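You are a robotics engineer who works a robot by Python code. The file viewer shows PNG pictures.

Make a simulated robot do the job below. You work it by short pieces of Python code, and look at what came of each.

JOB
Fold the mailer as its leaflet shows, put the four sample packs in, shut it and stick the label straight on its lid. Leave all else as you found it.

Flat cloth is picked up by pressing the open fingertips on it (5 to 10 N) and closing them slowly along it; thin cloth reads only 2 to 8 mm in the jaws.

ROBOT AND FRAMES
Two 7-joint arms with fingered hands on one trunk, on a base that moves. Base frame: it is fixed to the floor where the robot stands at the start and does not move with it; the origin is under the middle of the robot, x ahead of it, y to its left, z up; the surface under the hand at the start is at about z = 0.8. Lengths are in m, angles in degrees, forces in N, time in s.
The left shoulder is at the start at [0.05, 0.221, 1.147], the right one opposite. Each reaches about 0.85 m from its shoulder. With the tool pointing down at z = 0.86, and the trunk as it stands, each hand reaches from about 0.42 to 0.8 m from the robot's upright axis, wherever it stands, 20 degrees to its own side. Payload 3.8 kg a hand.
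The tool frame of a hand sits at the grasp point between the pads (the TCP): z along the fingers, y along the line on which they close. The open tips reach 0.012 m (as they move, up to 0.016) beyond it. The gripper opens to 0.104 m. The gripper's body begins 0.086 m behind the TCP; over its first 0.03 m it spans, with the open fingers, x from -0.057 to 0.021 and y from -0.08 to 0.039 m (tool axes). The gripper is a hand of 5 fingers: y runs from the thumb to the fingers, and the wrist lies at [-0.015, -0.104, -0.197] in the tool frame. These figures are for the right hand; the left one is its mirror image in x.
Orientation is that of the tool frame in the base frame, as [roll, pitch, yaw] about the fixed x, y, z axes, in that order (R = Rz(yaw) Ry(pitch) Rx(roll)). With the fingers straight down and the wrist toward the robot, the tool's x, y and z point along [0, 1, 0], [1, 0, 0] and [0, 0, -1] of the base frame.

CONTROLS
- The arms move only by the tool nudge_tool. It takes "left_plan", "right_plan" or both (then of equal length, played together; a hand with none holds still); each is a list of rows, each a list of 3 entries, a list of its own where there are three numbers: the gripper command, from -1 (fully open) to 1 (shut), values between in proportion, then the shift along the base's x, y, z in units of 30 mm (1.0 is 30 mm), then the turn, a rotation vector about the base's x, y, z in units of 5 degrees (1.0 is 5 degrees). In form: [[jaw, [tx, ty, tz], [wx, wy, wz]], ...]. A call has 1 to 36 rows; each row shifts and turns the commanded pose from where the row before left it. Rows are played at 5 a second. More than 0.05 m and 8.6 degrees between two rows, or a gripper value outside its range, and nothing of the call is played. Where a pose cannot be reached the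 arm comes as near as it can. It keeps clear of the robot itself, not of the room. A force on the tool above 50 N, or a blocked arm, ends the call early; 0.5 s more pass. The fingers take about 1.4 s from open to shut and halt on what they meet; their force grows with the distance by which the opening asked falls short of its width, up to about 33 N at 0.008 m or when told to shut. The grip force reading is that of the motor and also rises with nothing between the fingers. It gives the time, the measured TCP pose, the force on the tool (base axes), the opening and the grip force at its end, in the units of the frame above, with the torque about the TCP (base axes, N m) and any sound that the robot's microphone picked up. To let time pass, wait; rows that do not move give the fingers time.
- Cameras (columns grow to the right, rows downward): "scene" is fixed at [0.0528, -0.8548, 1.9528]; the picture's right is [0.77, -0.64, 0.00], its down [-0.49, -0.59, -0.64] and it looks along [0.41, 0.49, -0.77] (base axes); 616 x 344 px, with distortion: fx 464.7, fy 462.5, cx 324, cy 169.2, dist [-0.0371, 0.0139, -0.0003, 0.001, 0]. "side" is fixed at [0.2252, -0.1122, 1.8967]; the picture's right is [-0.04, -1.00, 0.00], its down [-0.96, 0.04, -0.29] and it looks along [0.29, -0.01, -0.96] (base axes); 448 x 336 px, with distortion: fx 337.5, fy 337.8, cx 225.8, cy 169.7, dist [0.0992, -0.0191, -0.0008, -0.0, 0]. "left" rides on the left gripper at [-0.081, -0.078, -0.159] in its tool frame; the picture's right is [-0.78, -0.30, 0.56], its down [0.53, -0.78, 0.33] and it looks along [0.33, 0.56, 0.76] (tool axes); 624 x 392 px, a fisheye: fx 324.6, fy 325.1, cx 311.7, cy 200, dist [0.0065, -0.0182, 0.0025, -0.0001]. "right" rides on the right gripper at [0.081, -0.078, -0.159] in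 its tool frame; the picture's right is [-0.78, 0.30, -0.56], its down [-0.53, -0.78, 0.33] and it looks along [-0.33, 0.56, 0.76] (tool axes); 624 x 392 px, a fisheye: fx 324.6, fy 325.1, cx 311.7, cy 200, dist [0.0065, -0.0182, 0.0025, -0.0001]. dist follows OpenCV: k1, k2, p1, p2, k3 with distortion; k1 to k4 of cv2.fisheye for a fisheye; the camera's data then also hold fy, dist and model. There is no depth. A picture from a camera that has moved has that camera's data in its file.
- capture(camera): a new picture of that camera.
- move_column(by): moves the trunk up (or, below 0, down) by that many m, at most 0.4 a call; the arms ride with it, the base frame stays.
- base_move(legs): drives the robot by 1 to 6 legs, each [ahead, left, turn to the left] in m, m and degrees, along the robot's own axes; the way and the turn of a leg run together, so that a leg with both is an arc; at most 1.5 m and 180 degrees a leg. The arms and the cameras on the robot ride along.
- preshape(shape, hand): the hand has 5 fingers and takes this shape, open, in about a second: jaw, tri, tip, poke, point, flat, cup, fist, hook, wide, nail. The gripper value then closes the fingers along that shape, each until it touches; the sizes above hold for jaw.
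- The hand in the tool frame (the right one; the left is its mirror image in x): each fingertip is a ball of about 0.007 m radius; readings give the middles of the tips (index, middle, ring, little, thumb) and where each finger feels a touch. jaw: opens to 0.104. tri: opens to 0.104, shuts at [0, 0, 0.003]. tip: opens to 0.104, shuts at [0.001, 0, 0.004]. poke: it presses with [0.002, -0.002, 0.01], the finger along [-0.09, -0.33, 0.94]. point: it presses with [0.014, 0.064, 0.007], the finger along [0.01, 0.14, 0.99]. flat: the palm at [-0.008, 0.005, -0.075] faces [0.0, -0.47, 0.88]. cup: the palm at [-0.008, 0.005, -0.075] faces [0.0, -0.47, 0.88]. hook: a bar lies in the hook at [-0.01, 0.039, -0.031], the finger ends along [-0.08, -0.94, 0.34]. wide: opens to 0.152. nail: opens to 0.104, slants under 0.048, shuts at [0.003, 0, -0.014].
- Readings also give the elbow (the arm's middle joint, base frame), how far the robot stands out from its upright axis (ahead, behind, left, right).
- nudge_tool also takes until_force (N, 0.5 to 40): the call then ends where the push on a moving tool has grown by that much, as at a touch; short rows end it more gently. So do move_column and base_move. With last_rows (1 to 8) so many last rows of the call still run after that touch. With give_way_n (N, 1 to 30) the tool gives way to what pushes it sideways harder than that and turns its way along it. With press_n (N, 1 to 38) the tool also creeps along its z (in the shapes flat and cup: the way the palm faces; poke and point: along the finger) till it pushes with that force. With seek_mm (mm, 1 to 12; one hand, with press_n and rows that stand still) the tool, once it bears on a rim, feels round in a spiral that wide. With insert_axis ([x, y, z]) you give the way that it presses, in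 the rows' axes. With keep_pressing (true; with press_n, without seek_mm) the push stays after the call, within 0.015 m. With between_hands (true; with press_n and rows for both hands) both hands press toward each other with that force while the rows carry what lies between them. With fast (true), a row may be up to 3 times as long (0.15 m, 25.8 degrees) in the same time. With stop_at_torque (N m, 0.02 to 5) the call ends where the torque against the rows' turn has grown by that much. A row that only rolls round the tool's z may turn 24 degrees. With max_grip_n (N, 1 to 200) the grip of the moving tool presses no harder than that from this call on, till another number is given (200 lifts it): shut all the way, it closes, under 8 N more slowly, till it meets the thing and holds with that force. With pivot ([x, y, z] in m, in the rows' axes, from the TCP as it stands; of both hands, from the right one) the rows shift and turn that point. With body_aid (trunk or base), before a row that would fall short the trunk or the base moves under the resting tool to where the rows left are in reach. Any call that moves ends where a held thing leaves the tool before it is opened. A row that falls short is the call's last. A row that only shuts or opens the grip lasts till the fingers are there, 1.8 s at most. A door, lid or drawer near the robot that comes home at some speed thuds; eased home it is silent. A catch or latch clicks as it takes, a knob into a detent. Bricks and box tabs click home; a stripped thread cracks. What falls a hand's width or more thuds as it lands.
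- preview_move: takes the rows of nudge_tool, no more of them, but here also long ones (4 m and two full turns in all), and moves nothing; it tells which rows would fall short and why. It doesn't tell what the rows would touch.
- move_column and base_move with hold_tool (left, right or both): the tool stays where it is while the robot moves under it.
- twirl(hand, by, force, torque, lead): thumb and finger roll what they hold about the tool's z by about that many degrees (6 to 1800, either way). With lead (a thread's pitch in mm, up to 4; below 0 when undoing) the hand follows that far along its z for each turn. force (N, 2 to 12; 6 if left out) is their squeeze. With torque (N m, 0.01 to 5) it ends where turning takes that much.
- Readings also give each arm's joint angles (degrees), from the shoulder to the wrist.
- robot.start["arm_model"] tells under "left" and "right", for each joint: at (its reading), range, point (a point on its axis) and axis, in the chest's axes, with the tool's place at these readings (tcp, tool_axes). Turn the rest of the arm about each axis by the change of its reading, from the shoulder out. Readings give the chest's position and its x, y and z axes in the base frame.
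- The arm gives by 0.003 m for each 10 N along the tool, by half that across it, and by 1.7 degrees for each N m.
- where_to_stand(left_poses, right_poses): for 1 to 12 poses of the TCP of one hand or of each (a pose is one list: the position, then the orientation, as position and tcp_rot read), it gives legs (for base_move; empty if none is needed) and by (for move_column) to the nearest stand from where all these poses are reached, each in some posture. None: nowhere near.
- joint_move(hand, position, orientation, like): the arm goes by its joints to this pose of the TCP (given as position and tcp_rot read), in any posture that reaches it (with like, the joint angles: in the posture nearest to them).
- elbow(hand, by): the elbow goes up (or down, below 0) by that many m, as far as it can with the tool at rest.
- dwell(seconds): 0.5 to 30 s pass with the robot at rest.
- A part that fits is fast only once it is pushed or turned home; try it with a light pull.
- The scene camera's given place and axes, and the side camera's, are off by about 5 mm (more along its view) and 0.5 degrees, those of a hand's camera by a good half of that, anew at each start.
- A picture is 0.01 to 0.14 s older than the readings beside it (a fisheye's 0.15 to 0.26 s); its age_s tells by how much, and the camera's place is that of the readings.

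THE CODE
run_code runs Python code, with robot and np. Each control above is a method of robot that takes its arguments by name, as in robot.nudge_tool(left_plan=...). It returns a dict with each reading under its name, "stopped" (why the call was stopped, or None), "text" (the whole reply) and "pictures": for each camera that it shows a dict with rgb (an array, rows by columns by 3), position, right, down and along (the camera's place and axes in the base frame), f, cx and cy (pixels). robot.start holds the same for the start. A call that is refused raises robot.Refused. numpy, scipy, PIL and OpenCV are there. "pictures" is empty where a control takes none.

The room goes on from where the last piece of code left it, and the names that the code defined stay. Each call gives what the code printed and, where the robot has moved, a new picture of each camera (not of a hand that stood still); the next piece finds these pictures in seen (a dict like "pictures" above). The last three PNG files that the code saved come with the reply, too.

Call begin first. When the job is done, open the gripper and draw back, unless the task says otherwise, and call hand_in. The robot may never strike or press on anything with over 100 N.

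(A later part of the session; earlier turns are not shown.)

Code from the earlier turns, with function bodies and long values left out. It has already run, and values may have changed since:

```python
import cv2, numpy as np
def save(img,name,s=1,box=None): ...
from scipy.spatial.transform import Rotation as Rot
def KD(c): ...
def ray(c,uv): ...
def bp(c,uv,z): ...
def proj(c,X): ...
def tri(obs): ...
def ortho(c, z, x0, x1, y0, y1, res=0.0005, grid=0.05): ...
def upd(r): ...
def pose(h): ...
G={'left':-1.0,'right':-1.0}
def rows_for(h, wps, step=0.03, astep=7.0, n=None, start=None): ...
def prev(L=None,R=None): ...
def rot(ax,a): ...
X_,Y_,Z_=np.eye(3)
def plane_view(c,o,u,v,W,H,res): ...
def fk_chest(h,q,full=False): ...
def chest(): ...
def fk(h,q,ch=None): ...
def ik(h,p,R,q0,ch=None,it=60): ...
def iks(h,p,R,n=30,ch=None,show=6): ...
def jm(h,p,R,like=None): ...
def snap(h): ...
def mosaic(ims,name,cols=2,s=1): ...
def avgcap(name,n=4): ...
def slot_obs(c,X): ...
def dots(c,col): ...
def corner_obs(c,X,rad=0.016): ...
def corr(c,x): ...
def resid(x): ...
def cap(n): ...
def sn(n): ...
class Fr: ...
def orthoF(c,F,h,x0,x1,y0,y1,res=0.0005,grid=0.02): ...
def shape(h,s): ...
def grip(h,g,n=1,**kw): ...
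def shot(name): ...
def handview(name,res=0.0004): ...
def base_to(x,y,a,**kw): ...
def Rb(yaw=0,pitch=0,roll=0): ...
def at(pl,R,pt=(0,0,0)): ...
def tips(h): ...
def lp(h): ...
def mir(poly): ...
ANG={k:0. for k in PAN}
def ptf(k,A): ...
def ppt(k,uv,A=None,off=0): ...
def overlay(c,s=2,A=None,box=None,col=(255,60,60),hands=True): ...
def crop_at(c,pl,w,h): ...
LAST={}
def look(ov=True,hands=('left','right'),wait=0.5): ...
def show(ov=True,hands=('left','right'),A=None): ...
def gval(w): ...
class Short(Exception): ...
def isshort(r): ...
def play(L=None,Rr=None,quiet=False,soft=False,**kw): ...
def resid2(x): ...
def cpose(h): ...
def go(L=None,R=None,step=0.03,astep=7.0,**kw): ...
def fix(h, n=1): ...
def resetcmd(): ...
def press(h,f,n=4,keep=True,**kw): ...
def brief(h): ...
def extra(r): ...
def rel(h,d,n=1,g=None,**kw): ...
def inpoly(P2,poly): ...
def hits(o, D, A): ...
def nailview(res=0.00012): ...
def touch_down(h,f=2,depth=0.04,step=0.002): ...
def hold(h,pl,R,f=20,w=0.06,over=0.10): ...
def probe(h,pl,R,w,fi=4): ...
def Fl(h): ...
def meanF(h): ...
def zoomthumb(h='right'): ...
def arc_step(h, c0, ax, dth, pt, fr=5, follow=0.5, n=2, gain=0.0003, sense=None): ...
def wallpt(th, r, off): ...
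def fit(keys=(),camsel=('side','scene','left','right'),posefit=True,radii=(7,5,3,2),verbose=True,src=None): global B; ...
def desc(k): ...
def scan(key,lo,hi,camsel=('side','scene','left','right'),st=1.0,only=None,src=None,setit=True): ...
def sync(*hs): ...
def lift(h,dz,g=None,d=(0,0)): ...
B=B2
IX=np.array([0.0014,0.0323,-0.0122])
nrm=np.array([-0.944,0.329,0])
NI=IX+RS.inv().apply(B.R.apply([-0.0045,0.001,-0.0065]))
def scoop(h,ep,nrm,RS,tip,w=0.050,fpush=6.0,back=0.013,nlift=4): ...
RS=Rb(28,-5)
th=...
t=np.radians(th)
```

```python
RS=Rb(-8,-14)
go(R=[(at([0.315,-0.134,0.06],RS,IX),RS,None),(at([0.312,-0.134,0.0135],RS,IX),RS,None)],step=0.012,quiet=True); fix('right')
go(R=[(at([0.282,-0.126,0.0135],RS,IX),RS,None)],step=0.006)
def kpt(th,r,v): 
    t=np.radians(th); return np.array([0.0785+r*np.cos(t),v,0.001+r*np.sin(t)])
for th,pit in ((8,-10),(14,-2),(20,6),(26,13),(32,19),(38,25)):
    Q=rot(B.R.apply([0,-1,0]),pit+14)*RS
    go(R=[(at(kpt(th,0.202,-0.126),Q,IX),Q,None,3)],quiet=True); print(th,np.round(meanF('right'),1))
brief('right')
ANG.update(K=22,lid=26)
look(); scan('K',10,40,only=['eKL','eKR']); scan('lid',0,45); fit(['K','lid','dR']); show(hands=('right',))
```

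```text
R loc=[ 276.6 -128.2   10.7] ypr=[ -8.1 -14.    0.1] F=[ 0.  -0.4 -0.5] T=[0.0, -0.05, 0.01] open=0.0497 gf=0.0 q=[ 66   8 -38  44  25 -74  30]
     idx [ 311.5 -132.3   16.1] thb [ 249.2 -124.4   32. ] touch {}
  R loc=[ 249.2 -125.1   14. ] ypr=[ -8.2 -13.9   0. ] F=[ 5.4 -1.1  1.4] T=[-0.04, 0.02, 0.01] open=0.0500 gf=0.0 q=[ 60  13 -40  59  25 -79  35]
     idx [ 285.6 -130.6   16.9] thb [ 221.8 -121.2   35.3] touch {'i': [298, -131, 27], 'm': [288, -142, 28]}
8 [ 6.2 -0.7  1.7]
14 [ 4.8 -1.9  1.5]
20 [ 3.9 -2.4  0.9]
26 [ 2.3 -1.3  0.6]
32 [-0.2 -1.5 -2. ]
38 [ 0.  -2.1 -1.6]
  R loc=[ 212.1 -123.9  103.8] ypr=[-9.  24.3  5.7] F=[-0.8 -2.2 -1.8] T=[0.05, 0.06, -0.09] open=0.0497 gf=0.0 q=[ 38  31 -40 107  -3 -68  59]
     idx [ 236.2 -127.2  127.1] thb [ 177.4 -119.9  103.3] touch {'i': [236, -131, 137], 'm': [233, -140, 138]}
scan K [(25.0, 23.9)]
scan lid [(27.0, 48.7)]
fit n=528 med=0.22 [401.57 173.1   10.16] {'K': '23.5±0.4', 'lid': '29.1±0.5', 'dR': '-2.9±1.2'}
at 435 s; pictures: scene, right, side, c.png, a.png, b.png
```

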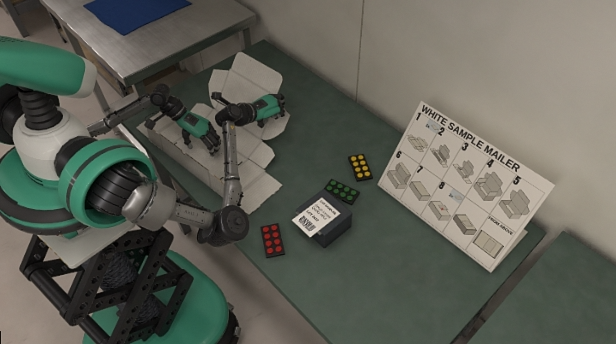

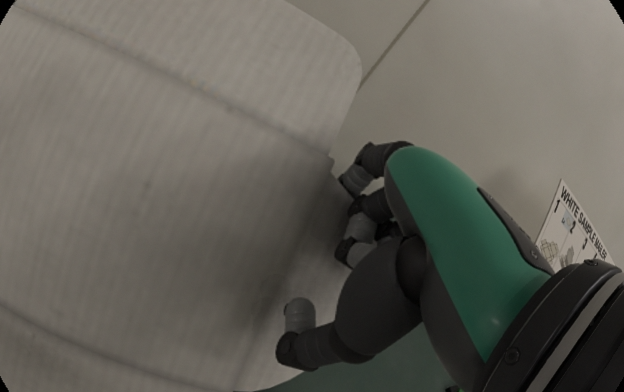

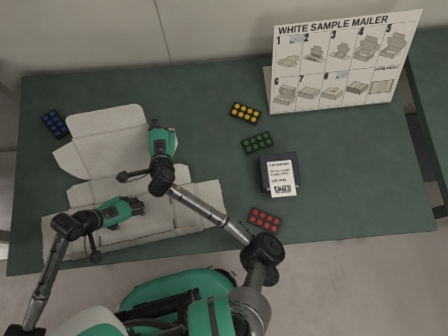

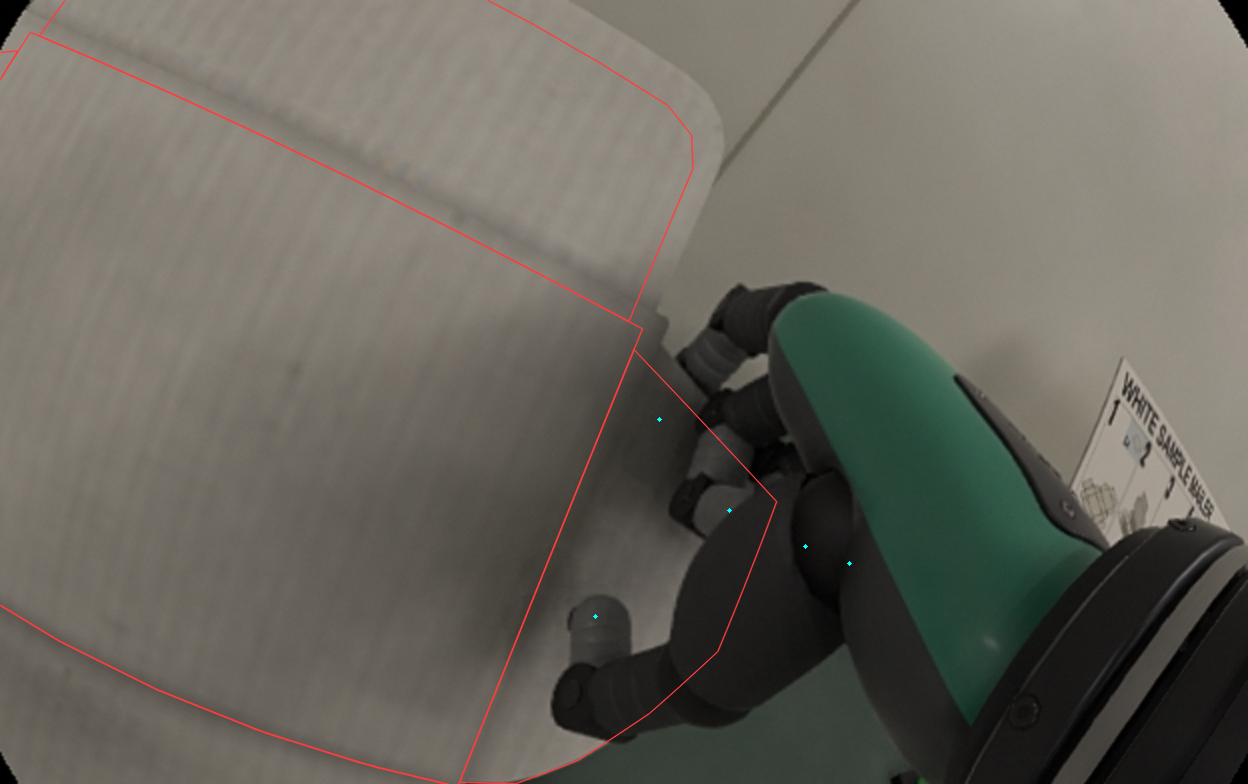

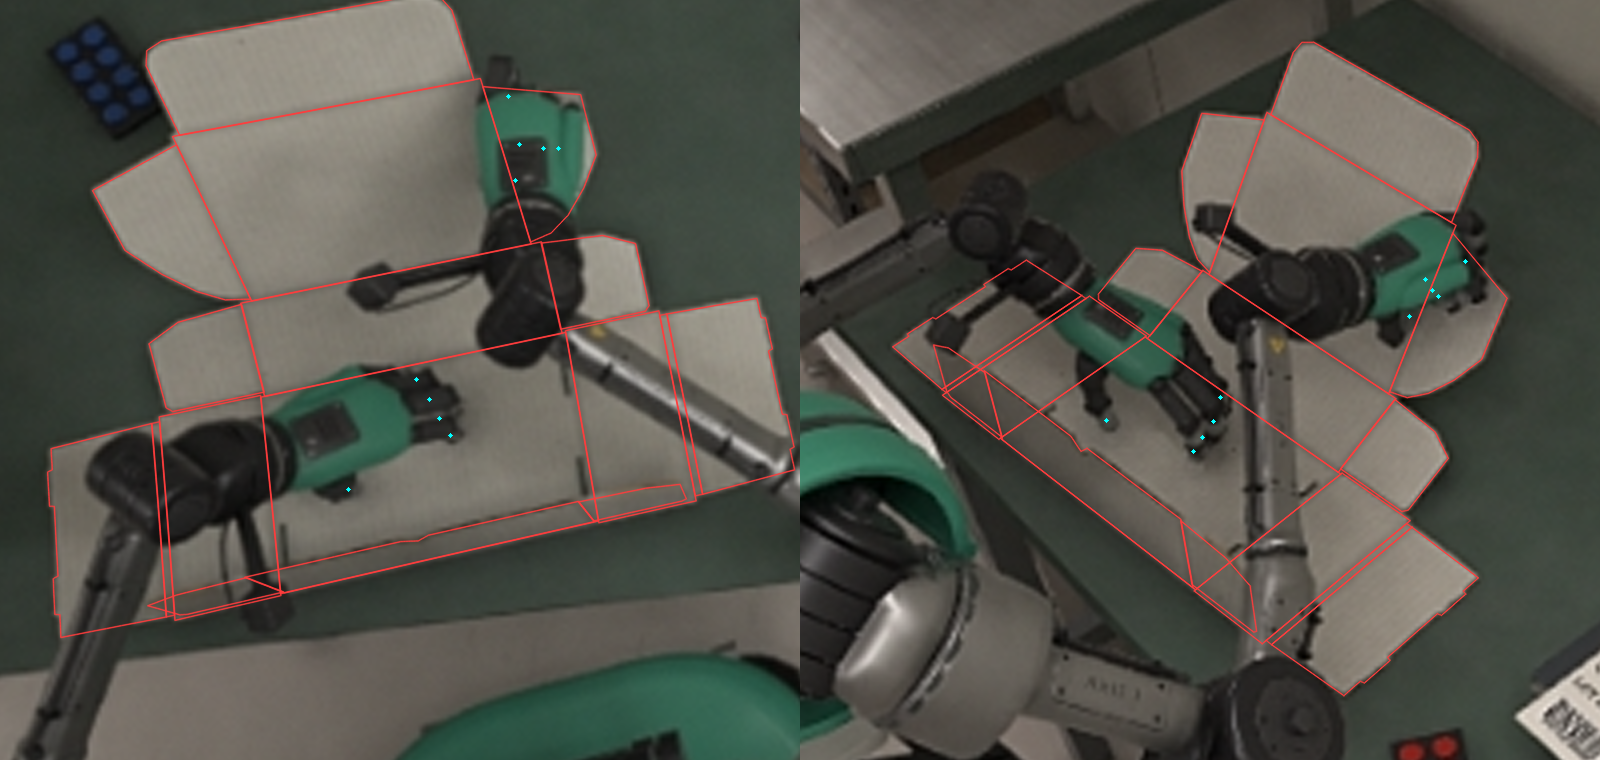

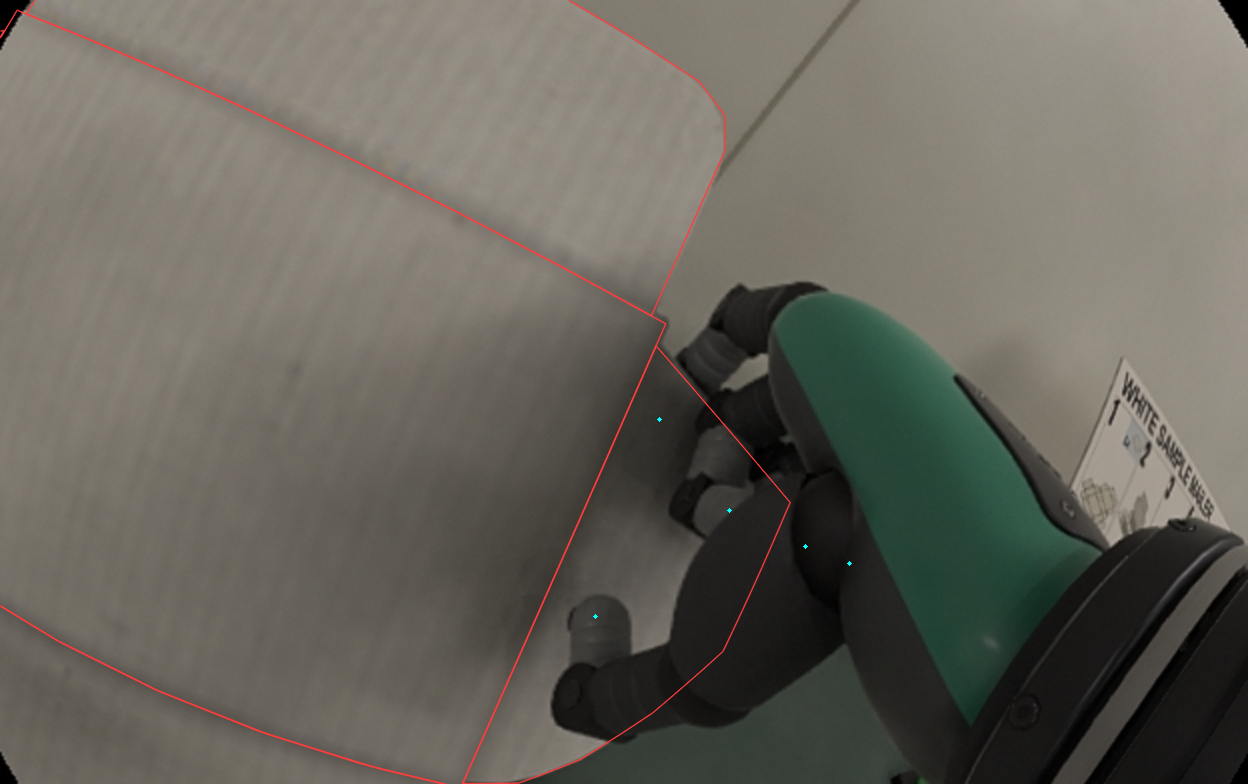

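```python
def Qk(th):
    return rot(B.R.apply([0,-1,0]),th-13)*rot(Z_,18*np.clip((th-38)/30,0,1))*B.R*rot(Y_,-(-0))*B.R.inv()*rot(B.R.apply([0,-1,0]),14)*RS
def Qk(th):
    base=rot(B.R.apply([0,-1,0]),-13)*RS   # relative to a level lid: -27 deg
    return rot(B.R.apply([0,-1,0]),th+14)*rot(Z_,18*np.clip((th-38)/30,0,1))*base
print((Qk(38)*pose('right')[1].inv()).magnitude()*57.3)
W=[(at(kpt(th,0.202,-0.126),Qk(th),IX),Qk(th),None) for th in range(44,93,6)]
prev(R=W)
for w,th in zip(W[:5],range(44,93,6)):
    go(R=[w+(3,)],quiet=True); print(th,np.round(meanF('right'),1))
brief('right')
ANG.update(K=54,lid=28)
look(); scan('K',40,70,only=['eKL','eKR']); scan('lid',10,45); fit(['K','lid','dR']); show(hands=('right','left'))
```

```text
0.4757685823657424
every row is in reach
right fingertips at the last pose, as now bent (base frame): [[0.495, 0.06, 1.003], [0.455, 0.043, 0.975], [0.448, 0.025, 0.977], [0.443, 0.013, 0.979], [0.482, 0.048, 0.941]]
44 [-0.4 -0.4 -3.1]
50 [ 0.2 -1.8 -2.3]
56 [ 1.4 -2.6 -1.3]
62 [ 0.7 -1.9 -2.1]
68 [ 1.7 -2.3 -0.1]
  R loc=[ 144.1 -133.   158.8] ypr=[ 13.4  53.7 -17.2] F=[ 1.2 -1.9  0.3] T=[0.04, 0.1, -0.02] open=0.0495 gf=0.1 q=[ 23  45 -45 126 -43 -59  70]
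     idx [ 152.  -126.8  191.1] thb [ 114.2 -136.   141. ] touch {'i': [147, -126, 200], 'm': [145, -136, 201]}
scan K [(52.0, 22.2)]
scan lid [(30.0, 47.7), (10.0, 10.5)]
fit n=458 med=0.19 [402.09 173.34  10.45] {'K': '52.3±0.4', 'lid': '30.0±0.5', 'dR': '-0.5±0.7'}
at 443 s; pictures: scene, right, side, a.png, b.png, c.png
```

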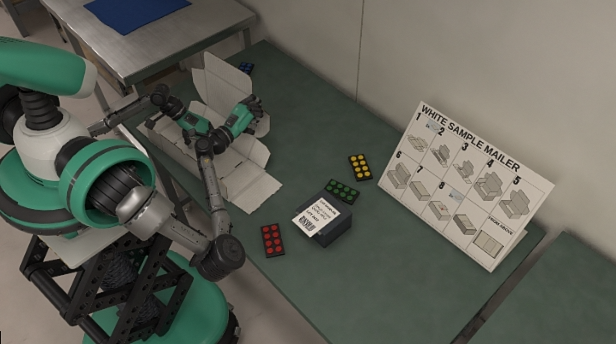

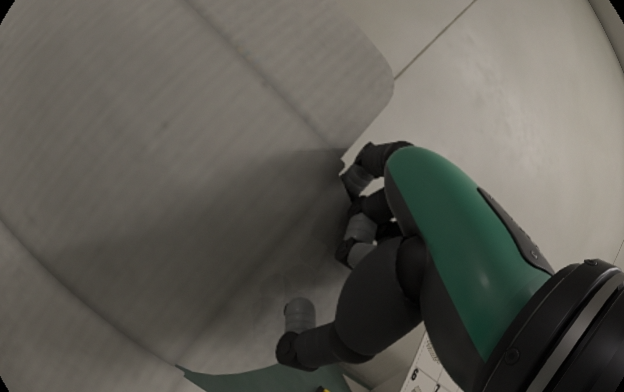

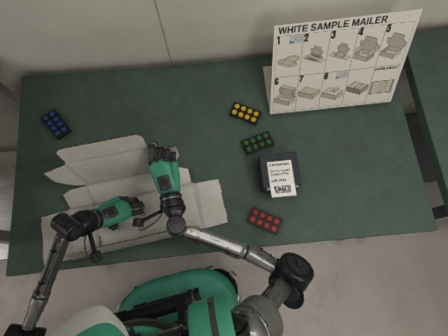

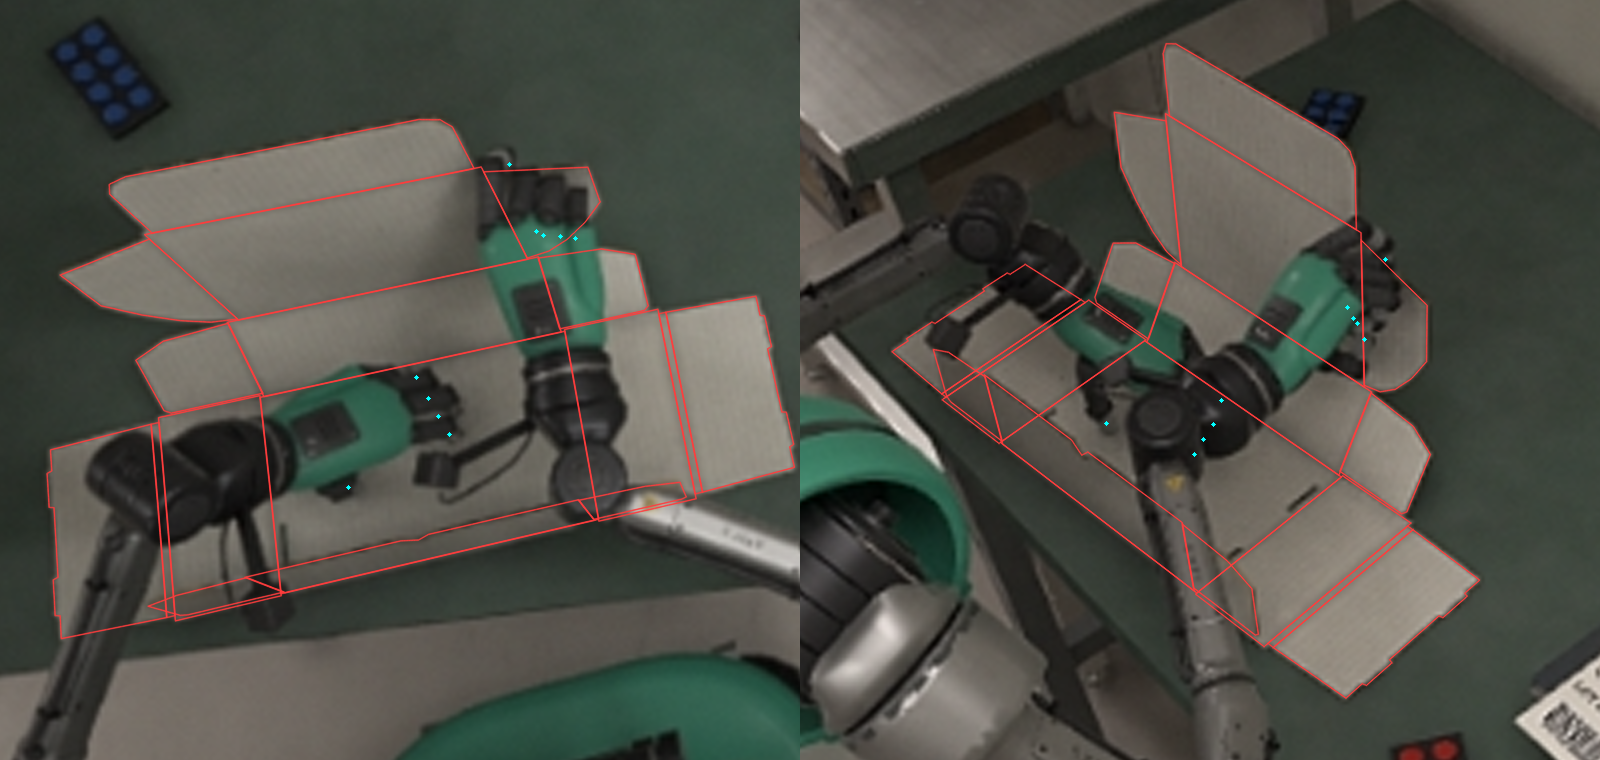

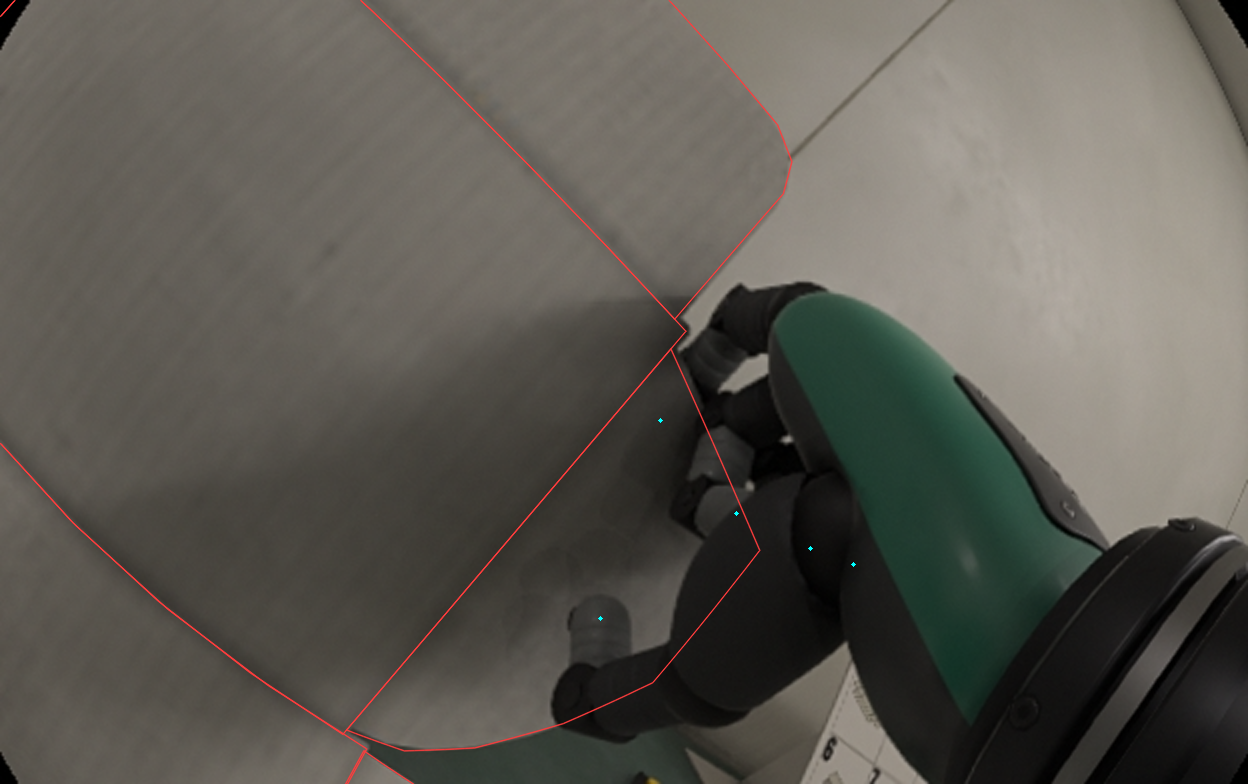

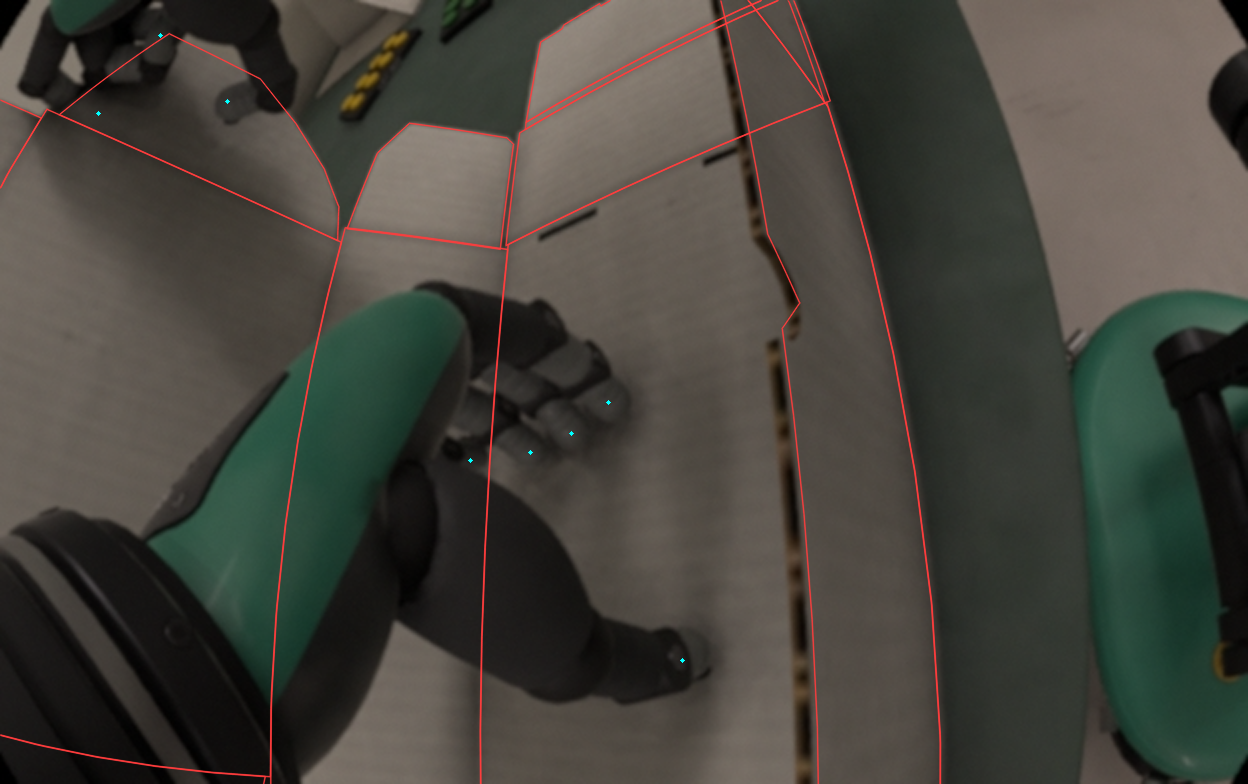

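```python
def Qk2(th): return rot(B.R.apply([0,-1,0]),-(th-68)*0.45)*Qk(th) if th>68 else Qk(th)
for th in (74,80,85):
    go(R=[(at(kpt(th,0.202,-0.126),Qk2(th),IX),Qk2(th),None,3)],quiet=True); print(th,np.round(meanF('right'),1))
brief('right')
upd(robot.dwell(seconds=5))
ANG.update(K=69); look(); scan('K',55,85,only=['eKL','eKR']); scan('lid',10,45); fit(['K','lid','dR']); save(overlay(LAST['right']),'d.png')
for th,rr in ((78,0.203),(70,0.204),(62,0.206),(55,0.208),(49,0.210),(44,0.212)):
    go(R=[(at(kpt(th,rr,-0.126),Qk2(th),IX),Qk2(th),None,3)],quiet=True); F=meanF('right'); t=np.radians(th); Ft=F[0]*np.sin(t)-F[2]*np.cos(t); print(th,np.round(F,1),Ft)
    if Ft<0.15: break
go(R=[(at(kpt(th,0.240,-0.134),Qk2(th),IX),Qk2(th),None,4),(at(kpt(th+12,0.245,-0.17),Qk2(th),IX),Qk2(th),None,4)])
ANG.update(K=38,lid=12,dR=0)
look(); scan('K',20,55,only=['eKL','eKR']); scan('lid',0,30); fit(['K','lid','dR']); show(hands=('right',))
```

```text
74 [ 0.9 -0.7  1.1]
80 [ 1.5 -1.6  0.2]
85 [ 0.9 -0.5 -0.1]
  R loc=[  91.8 -134.1  172.8] ypr=[ 17.1  63.  -21.5] F=[ 1.1 -1.3 -0.8] T=[0.03, 0.09, -0.03] open=0.0495 gf=0.1 q=[ 14  48 -47 132 -63 -61  79]
     idx [  94.1 -128.2  207.3] thb [  65.3 -137.   150.2] touch {'i': [90, -129, 206], 'm': [85, -136, 213]}
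scan K [(69.0, 21.7)]
scan lid [(29.0, 44.5), (39.0, 27.8), (11.0, 9.8)]
fit n=446 med=0.21 [401.62 173.31  10.43] {'K': '69.1±0.5', 'lid': '29.0±0.6', 'dR': '0.5±0.6'}
78 [ 0.8 -0.4  0.7] 0.6823976547681918
70 [ 0.8 -0.5  1.4] 0.2906577837285223
62 [1.2 0.4 0.5] 0.7707158733030672
55 [0.5 0.2 0.4] 0.14083741196312705
  R loc=[ 158.2 -171.8  199.4] ypr=[ 1.2 42.  -3.1] F=[-0.1  0.7 -0.3] T=[-0.02, 0.0, 0.0] open=0.0498 gf=0.1 q=[ 30  49 -34 130 -10 -64  60]
     idx [ 174.  -169.5  229.7] thb [ 125.1 -171.8  188.4] touch {}
scan K [(48.0, 21.9)]
scan lid [(12.0, 49.9)]
fit n=482 med=0.23 [402.35 173.05  10.33] {'K': '46.4±0.5', 'lid': '15.0±0.6', 'dR': '-0.4±0.9'}
at 464 s; pictures: scene, right, left, side, c.png, a.png, b.png
```

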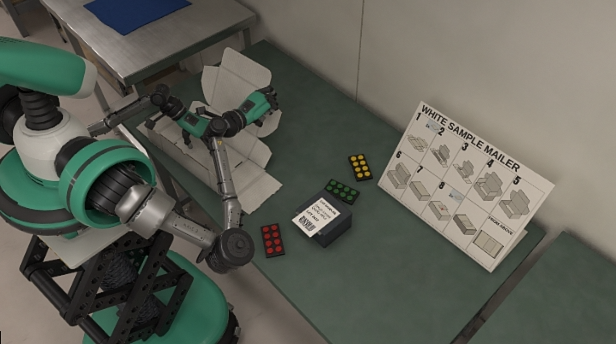

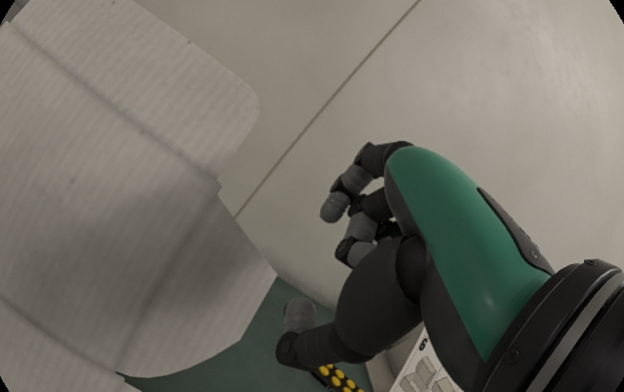

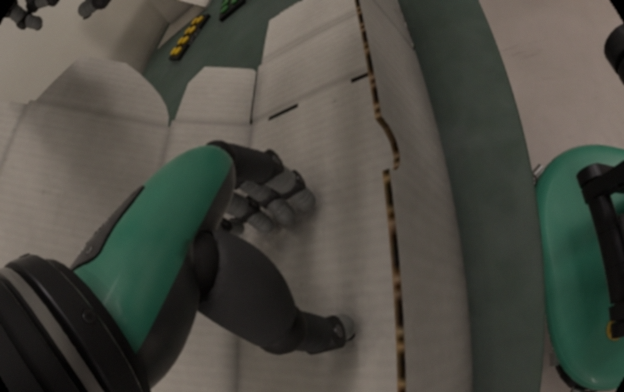

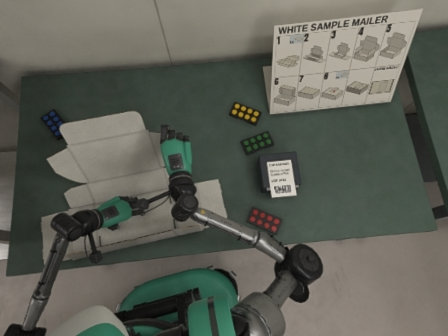

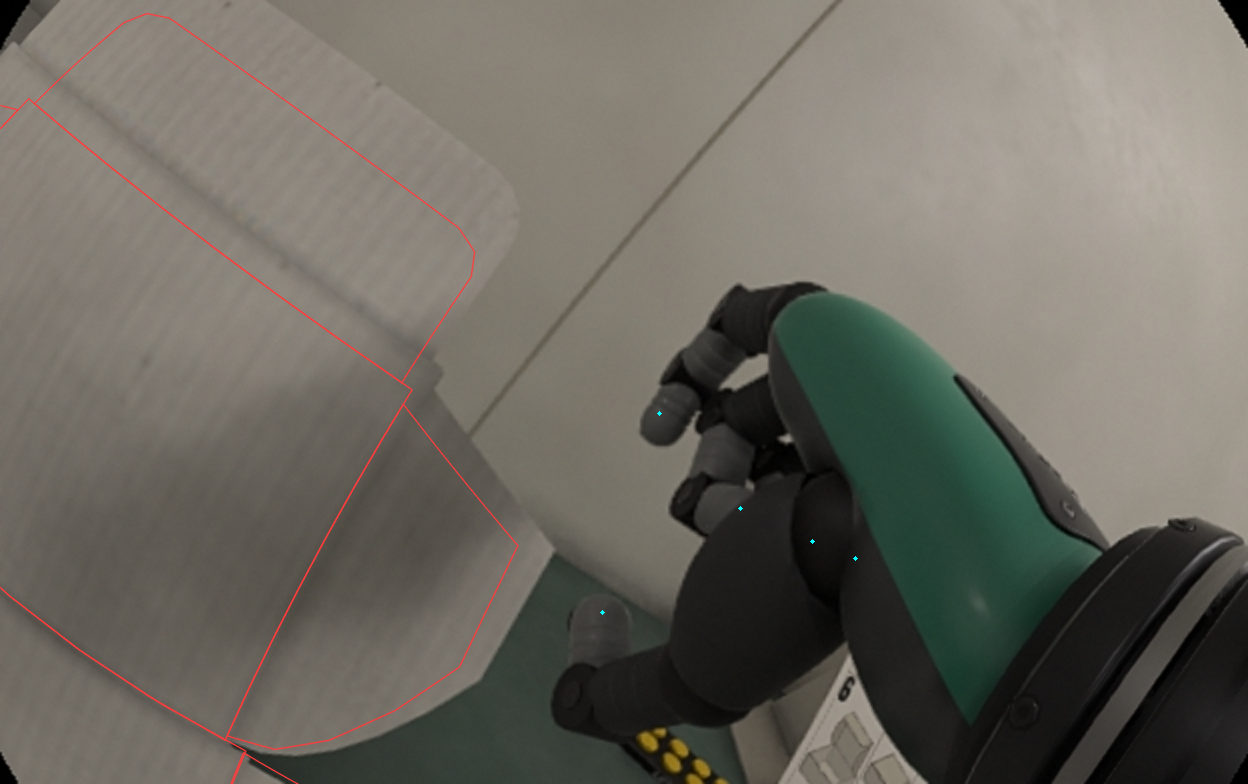

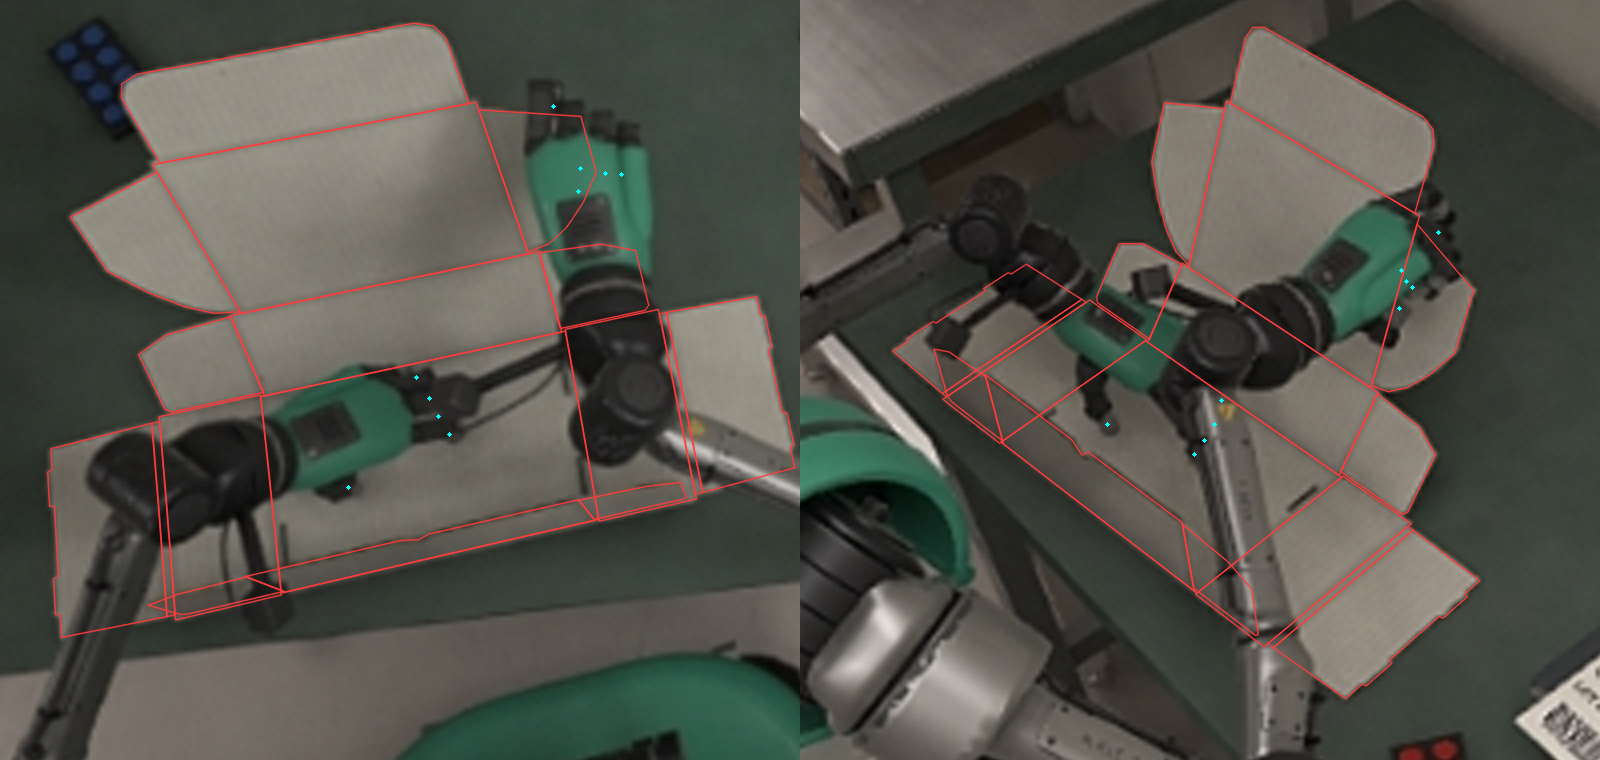

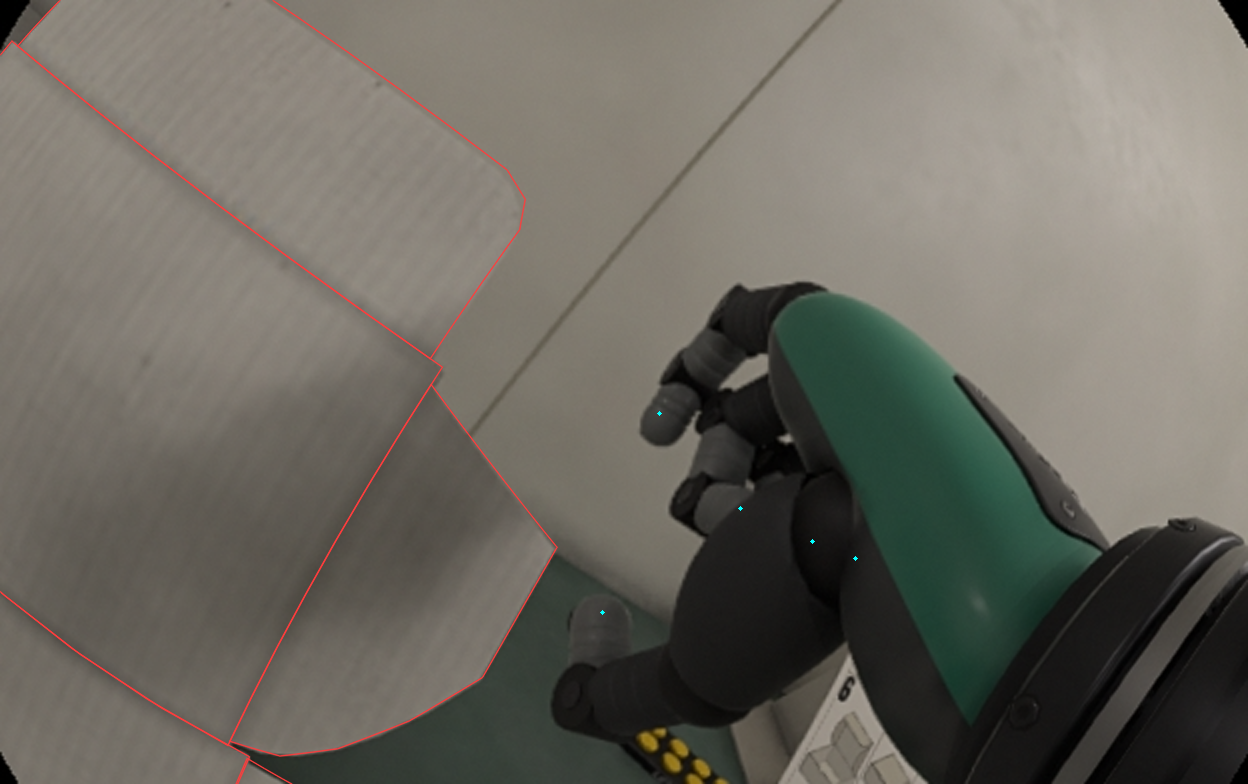

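```python
go(R=[(at([0.12,-0.28,0.22],Rb(20,35)),Rb(20,35),None)],quiet=True)
shape('right','jaw')
lift('left',0.02)
RL=Rb(-75)
go(L=[(at([-0.026,-0.005,0.03],RL),RL,gval(0.06))],step=0.01,quiet=True); sync('left')
touch_down('left',3,0.025,0.003); press('left',32,8)
def Rax(y,z):
    z=np.array(z,float); z/=np.linalg.norm(z); y=np.array(y,float); y-=z*(y@z); y/=np.linalg.norm(y)
    return B.R*Rot.from_matrix(np.stack([np.cross(y,z),y,z],1))
def lidgrip(K,L,back=0.0,d=0.052,v=-0.118,tw=0):
    k=np.radians(K); l=np.radians(L); er=np.array([np.cos(l),0,np.sin(l)]); n=np.array([np.sin(l),0,-np.cos(l)])
    z=np.cos(np.radians(20))*Y_-np.sin(np.radians(20))*er
    p=np.array([0.0785+0.0775*np.cos(k),v,0.001+0.0775*np.sin(k)])+d*er-back*z
    return B.w(p),rot(B.R.apply([0,-1,0]),tw)*Rax(n,z)
look(); fit(['K','lid','dR','F'])
K0=ANG['K']; L0=ANG['K']+ANG['lid']
W=[lidgrip(K0,L0,0.11)+(gval(0.04),),lidgrip(K0,L0)+(None,),lidgrip(88,103)+(None,),lidgrip(125,103)+(None,)]
prev(R=W)
go(R=W[:1]); fix('right')
look(); show(hands=('right',))
```

```text
right jaw 0.0978 [[0.0064, 0.0588, 0.0028], [-0.0101, 0.0553, 0.0047], [-0.0282, 0.0531, 0.0005], [-0.0428, 0.0496, -0.0158], [0.0007, -0.0595, 0.0023]]
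  STOPPED stopped in row 8 (left hand): the force on the tool changed by as much as was asked; the c
  L loc=[-27.1  -6.4  14.1] ypr=[-75.    0.1   0.5] F=[-0.9  2.6 33. ] T=[0.14, 0.18, 0.08] open=0.0606 gf=0.0 q=[ 22  18 -36 116  44 -83 -30]
     idx [-23.3 -43.3   9.9] thb [-37.2  30.7  11.3] touch {'i': [-27, -47, 2], 'm': [-9, -39, 2], 'T': [-42, 35, 2]}
fit n=555 med=0.21 [401.68 172.98  10.38] {'K': '44.9±0.5', 'lid': '16.5±0.6', 'dR': '-2.7±1.1', 'F': '95.5±0.2'}
every row is in reach
right fingertips at the last pose, as now bent (base frame): [[0.5, 0.075, 0.934], [0.504, 0.071, 0.918], [0.509, 0.062, 0.903], [0.513, 0.04, 0.896], [0.389, 0.052, 0.902]]
  R loc=[ 174.8 -221.4  138. ] ypr=[  0.1 -28.6  70.3] F=[ 0.2 -0.1 -1.3] T=[0.02, -0.01, -0.01] open=0.0394 gf=0.0 q=[-52 141   8  79  45  49 158]
     idx [ 201.5 -215.   128.7] thb [ 150.  -218.5  150.4] touch {}
  R loc=[ 176.  -221.3  134.3] ypr=[ -0.1 -28.9  69.9] F=[-0.6  0.5 -0.4] T=[-0.02, 0.0, -0.01] open=0.0394 gf=0.1 q=[-53 141   8  78  45  49 159]
     idx [ 202.7 -215.   124.8] thb [ 151.3 -218.3  146.8] touch {}
at 479 s; pictures: scene, right, left, side, c.png, a.png, b.png
```

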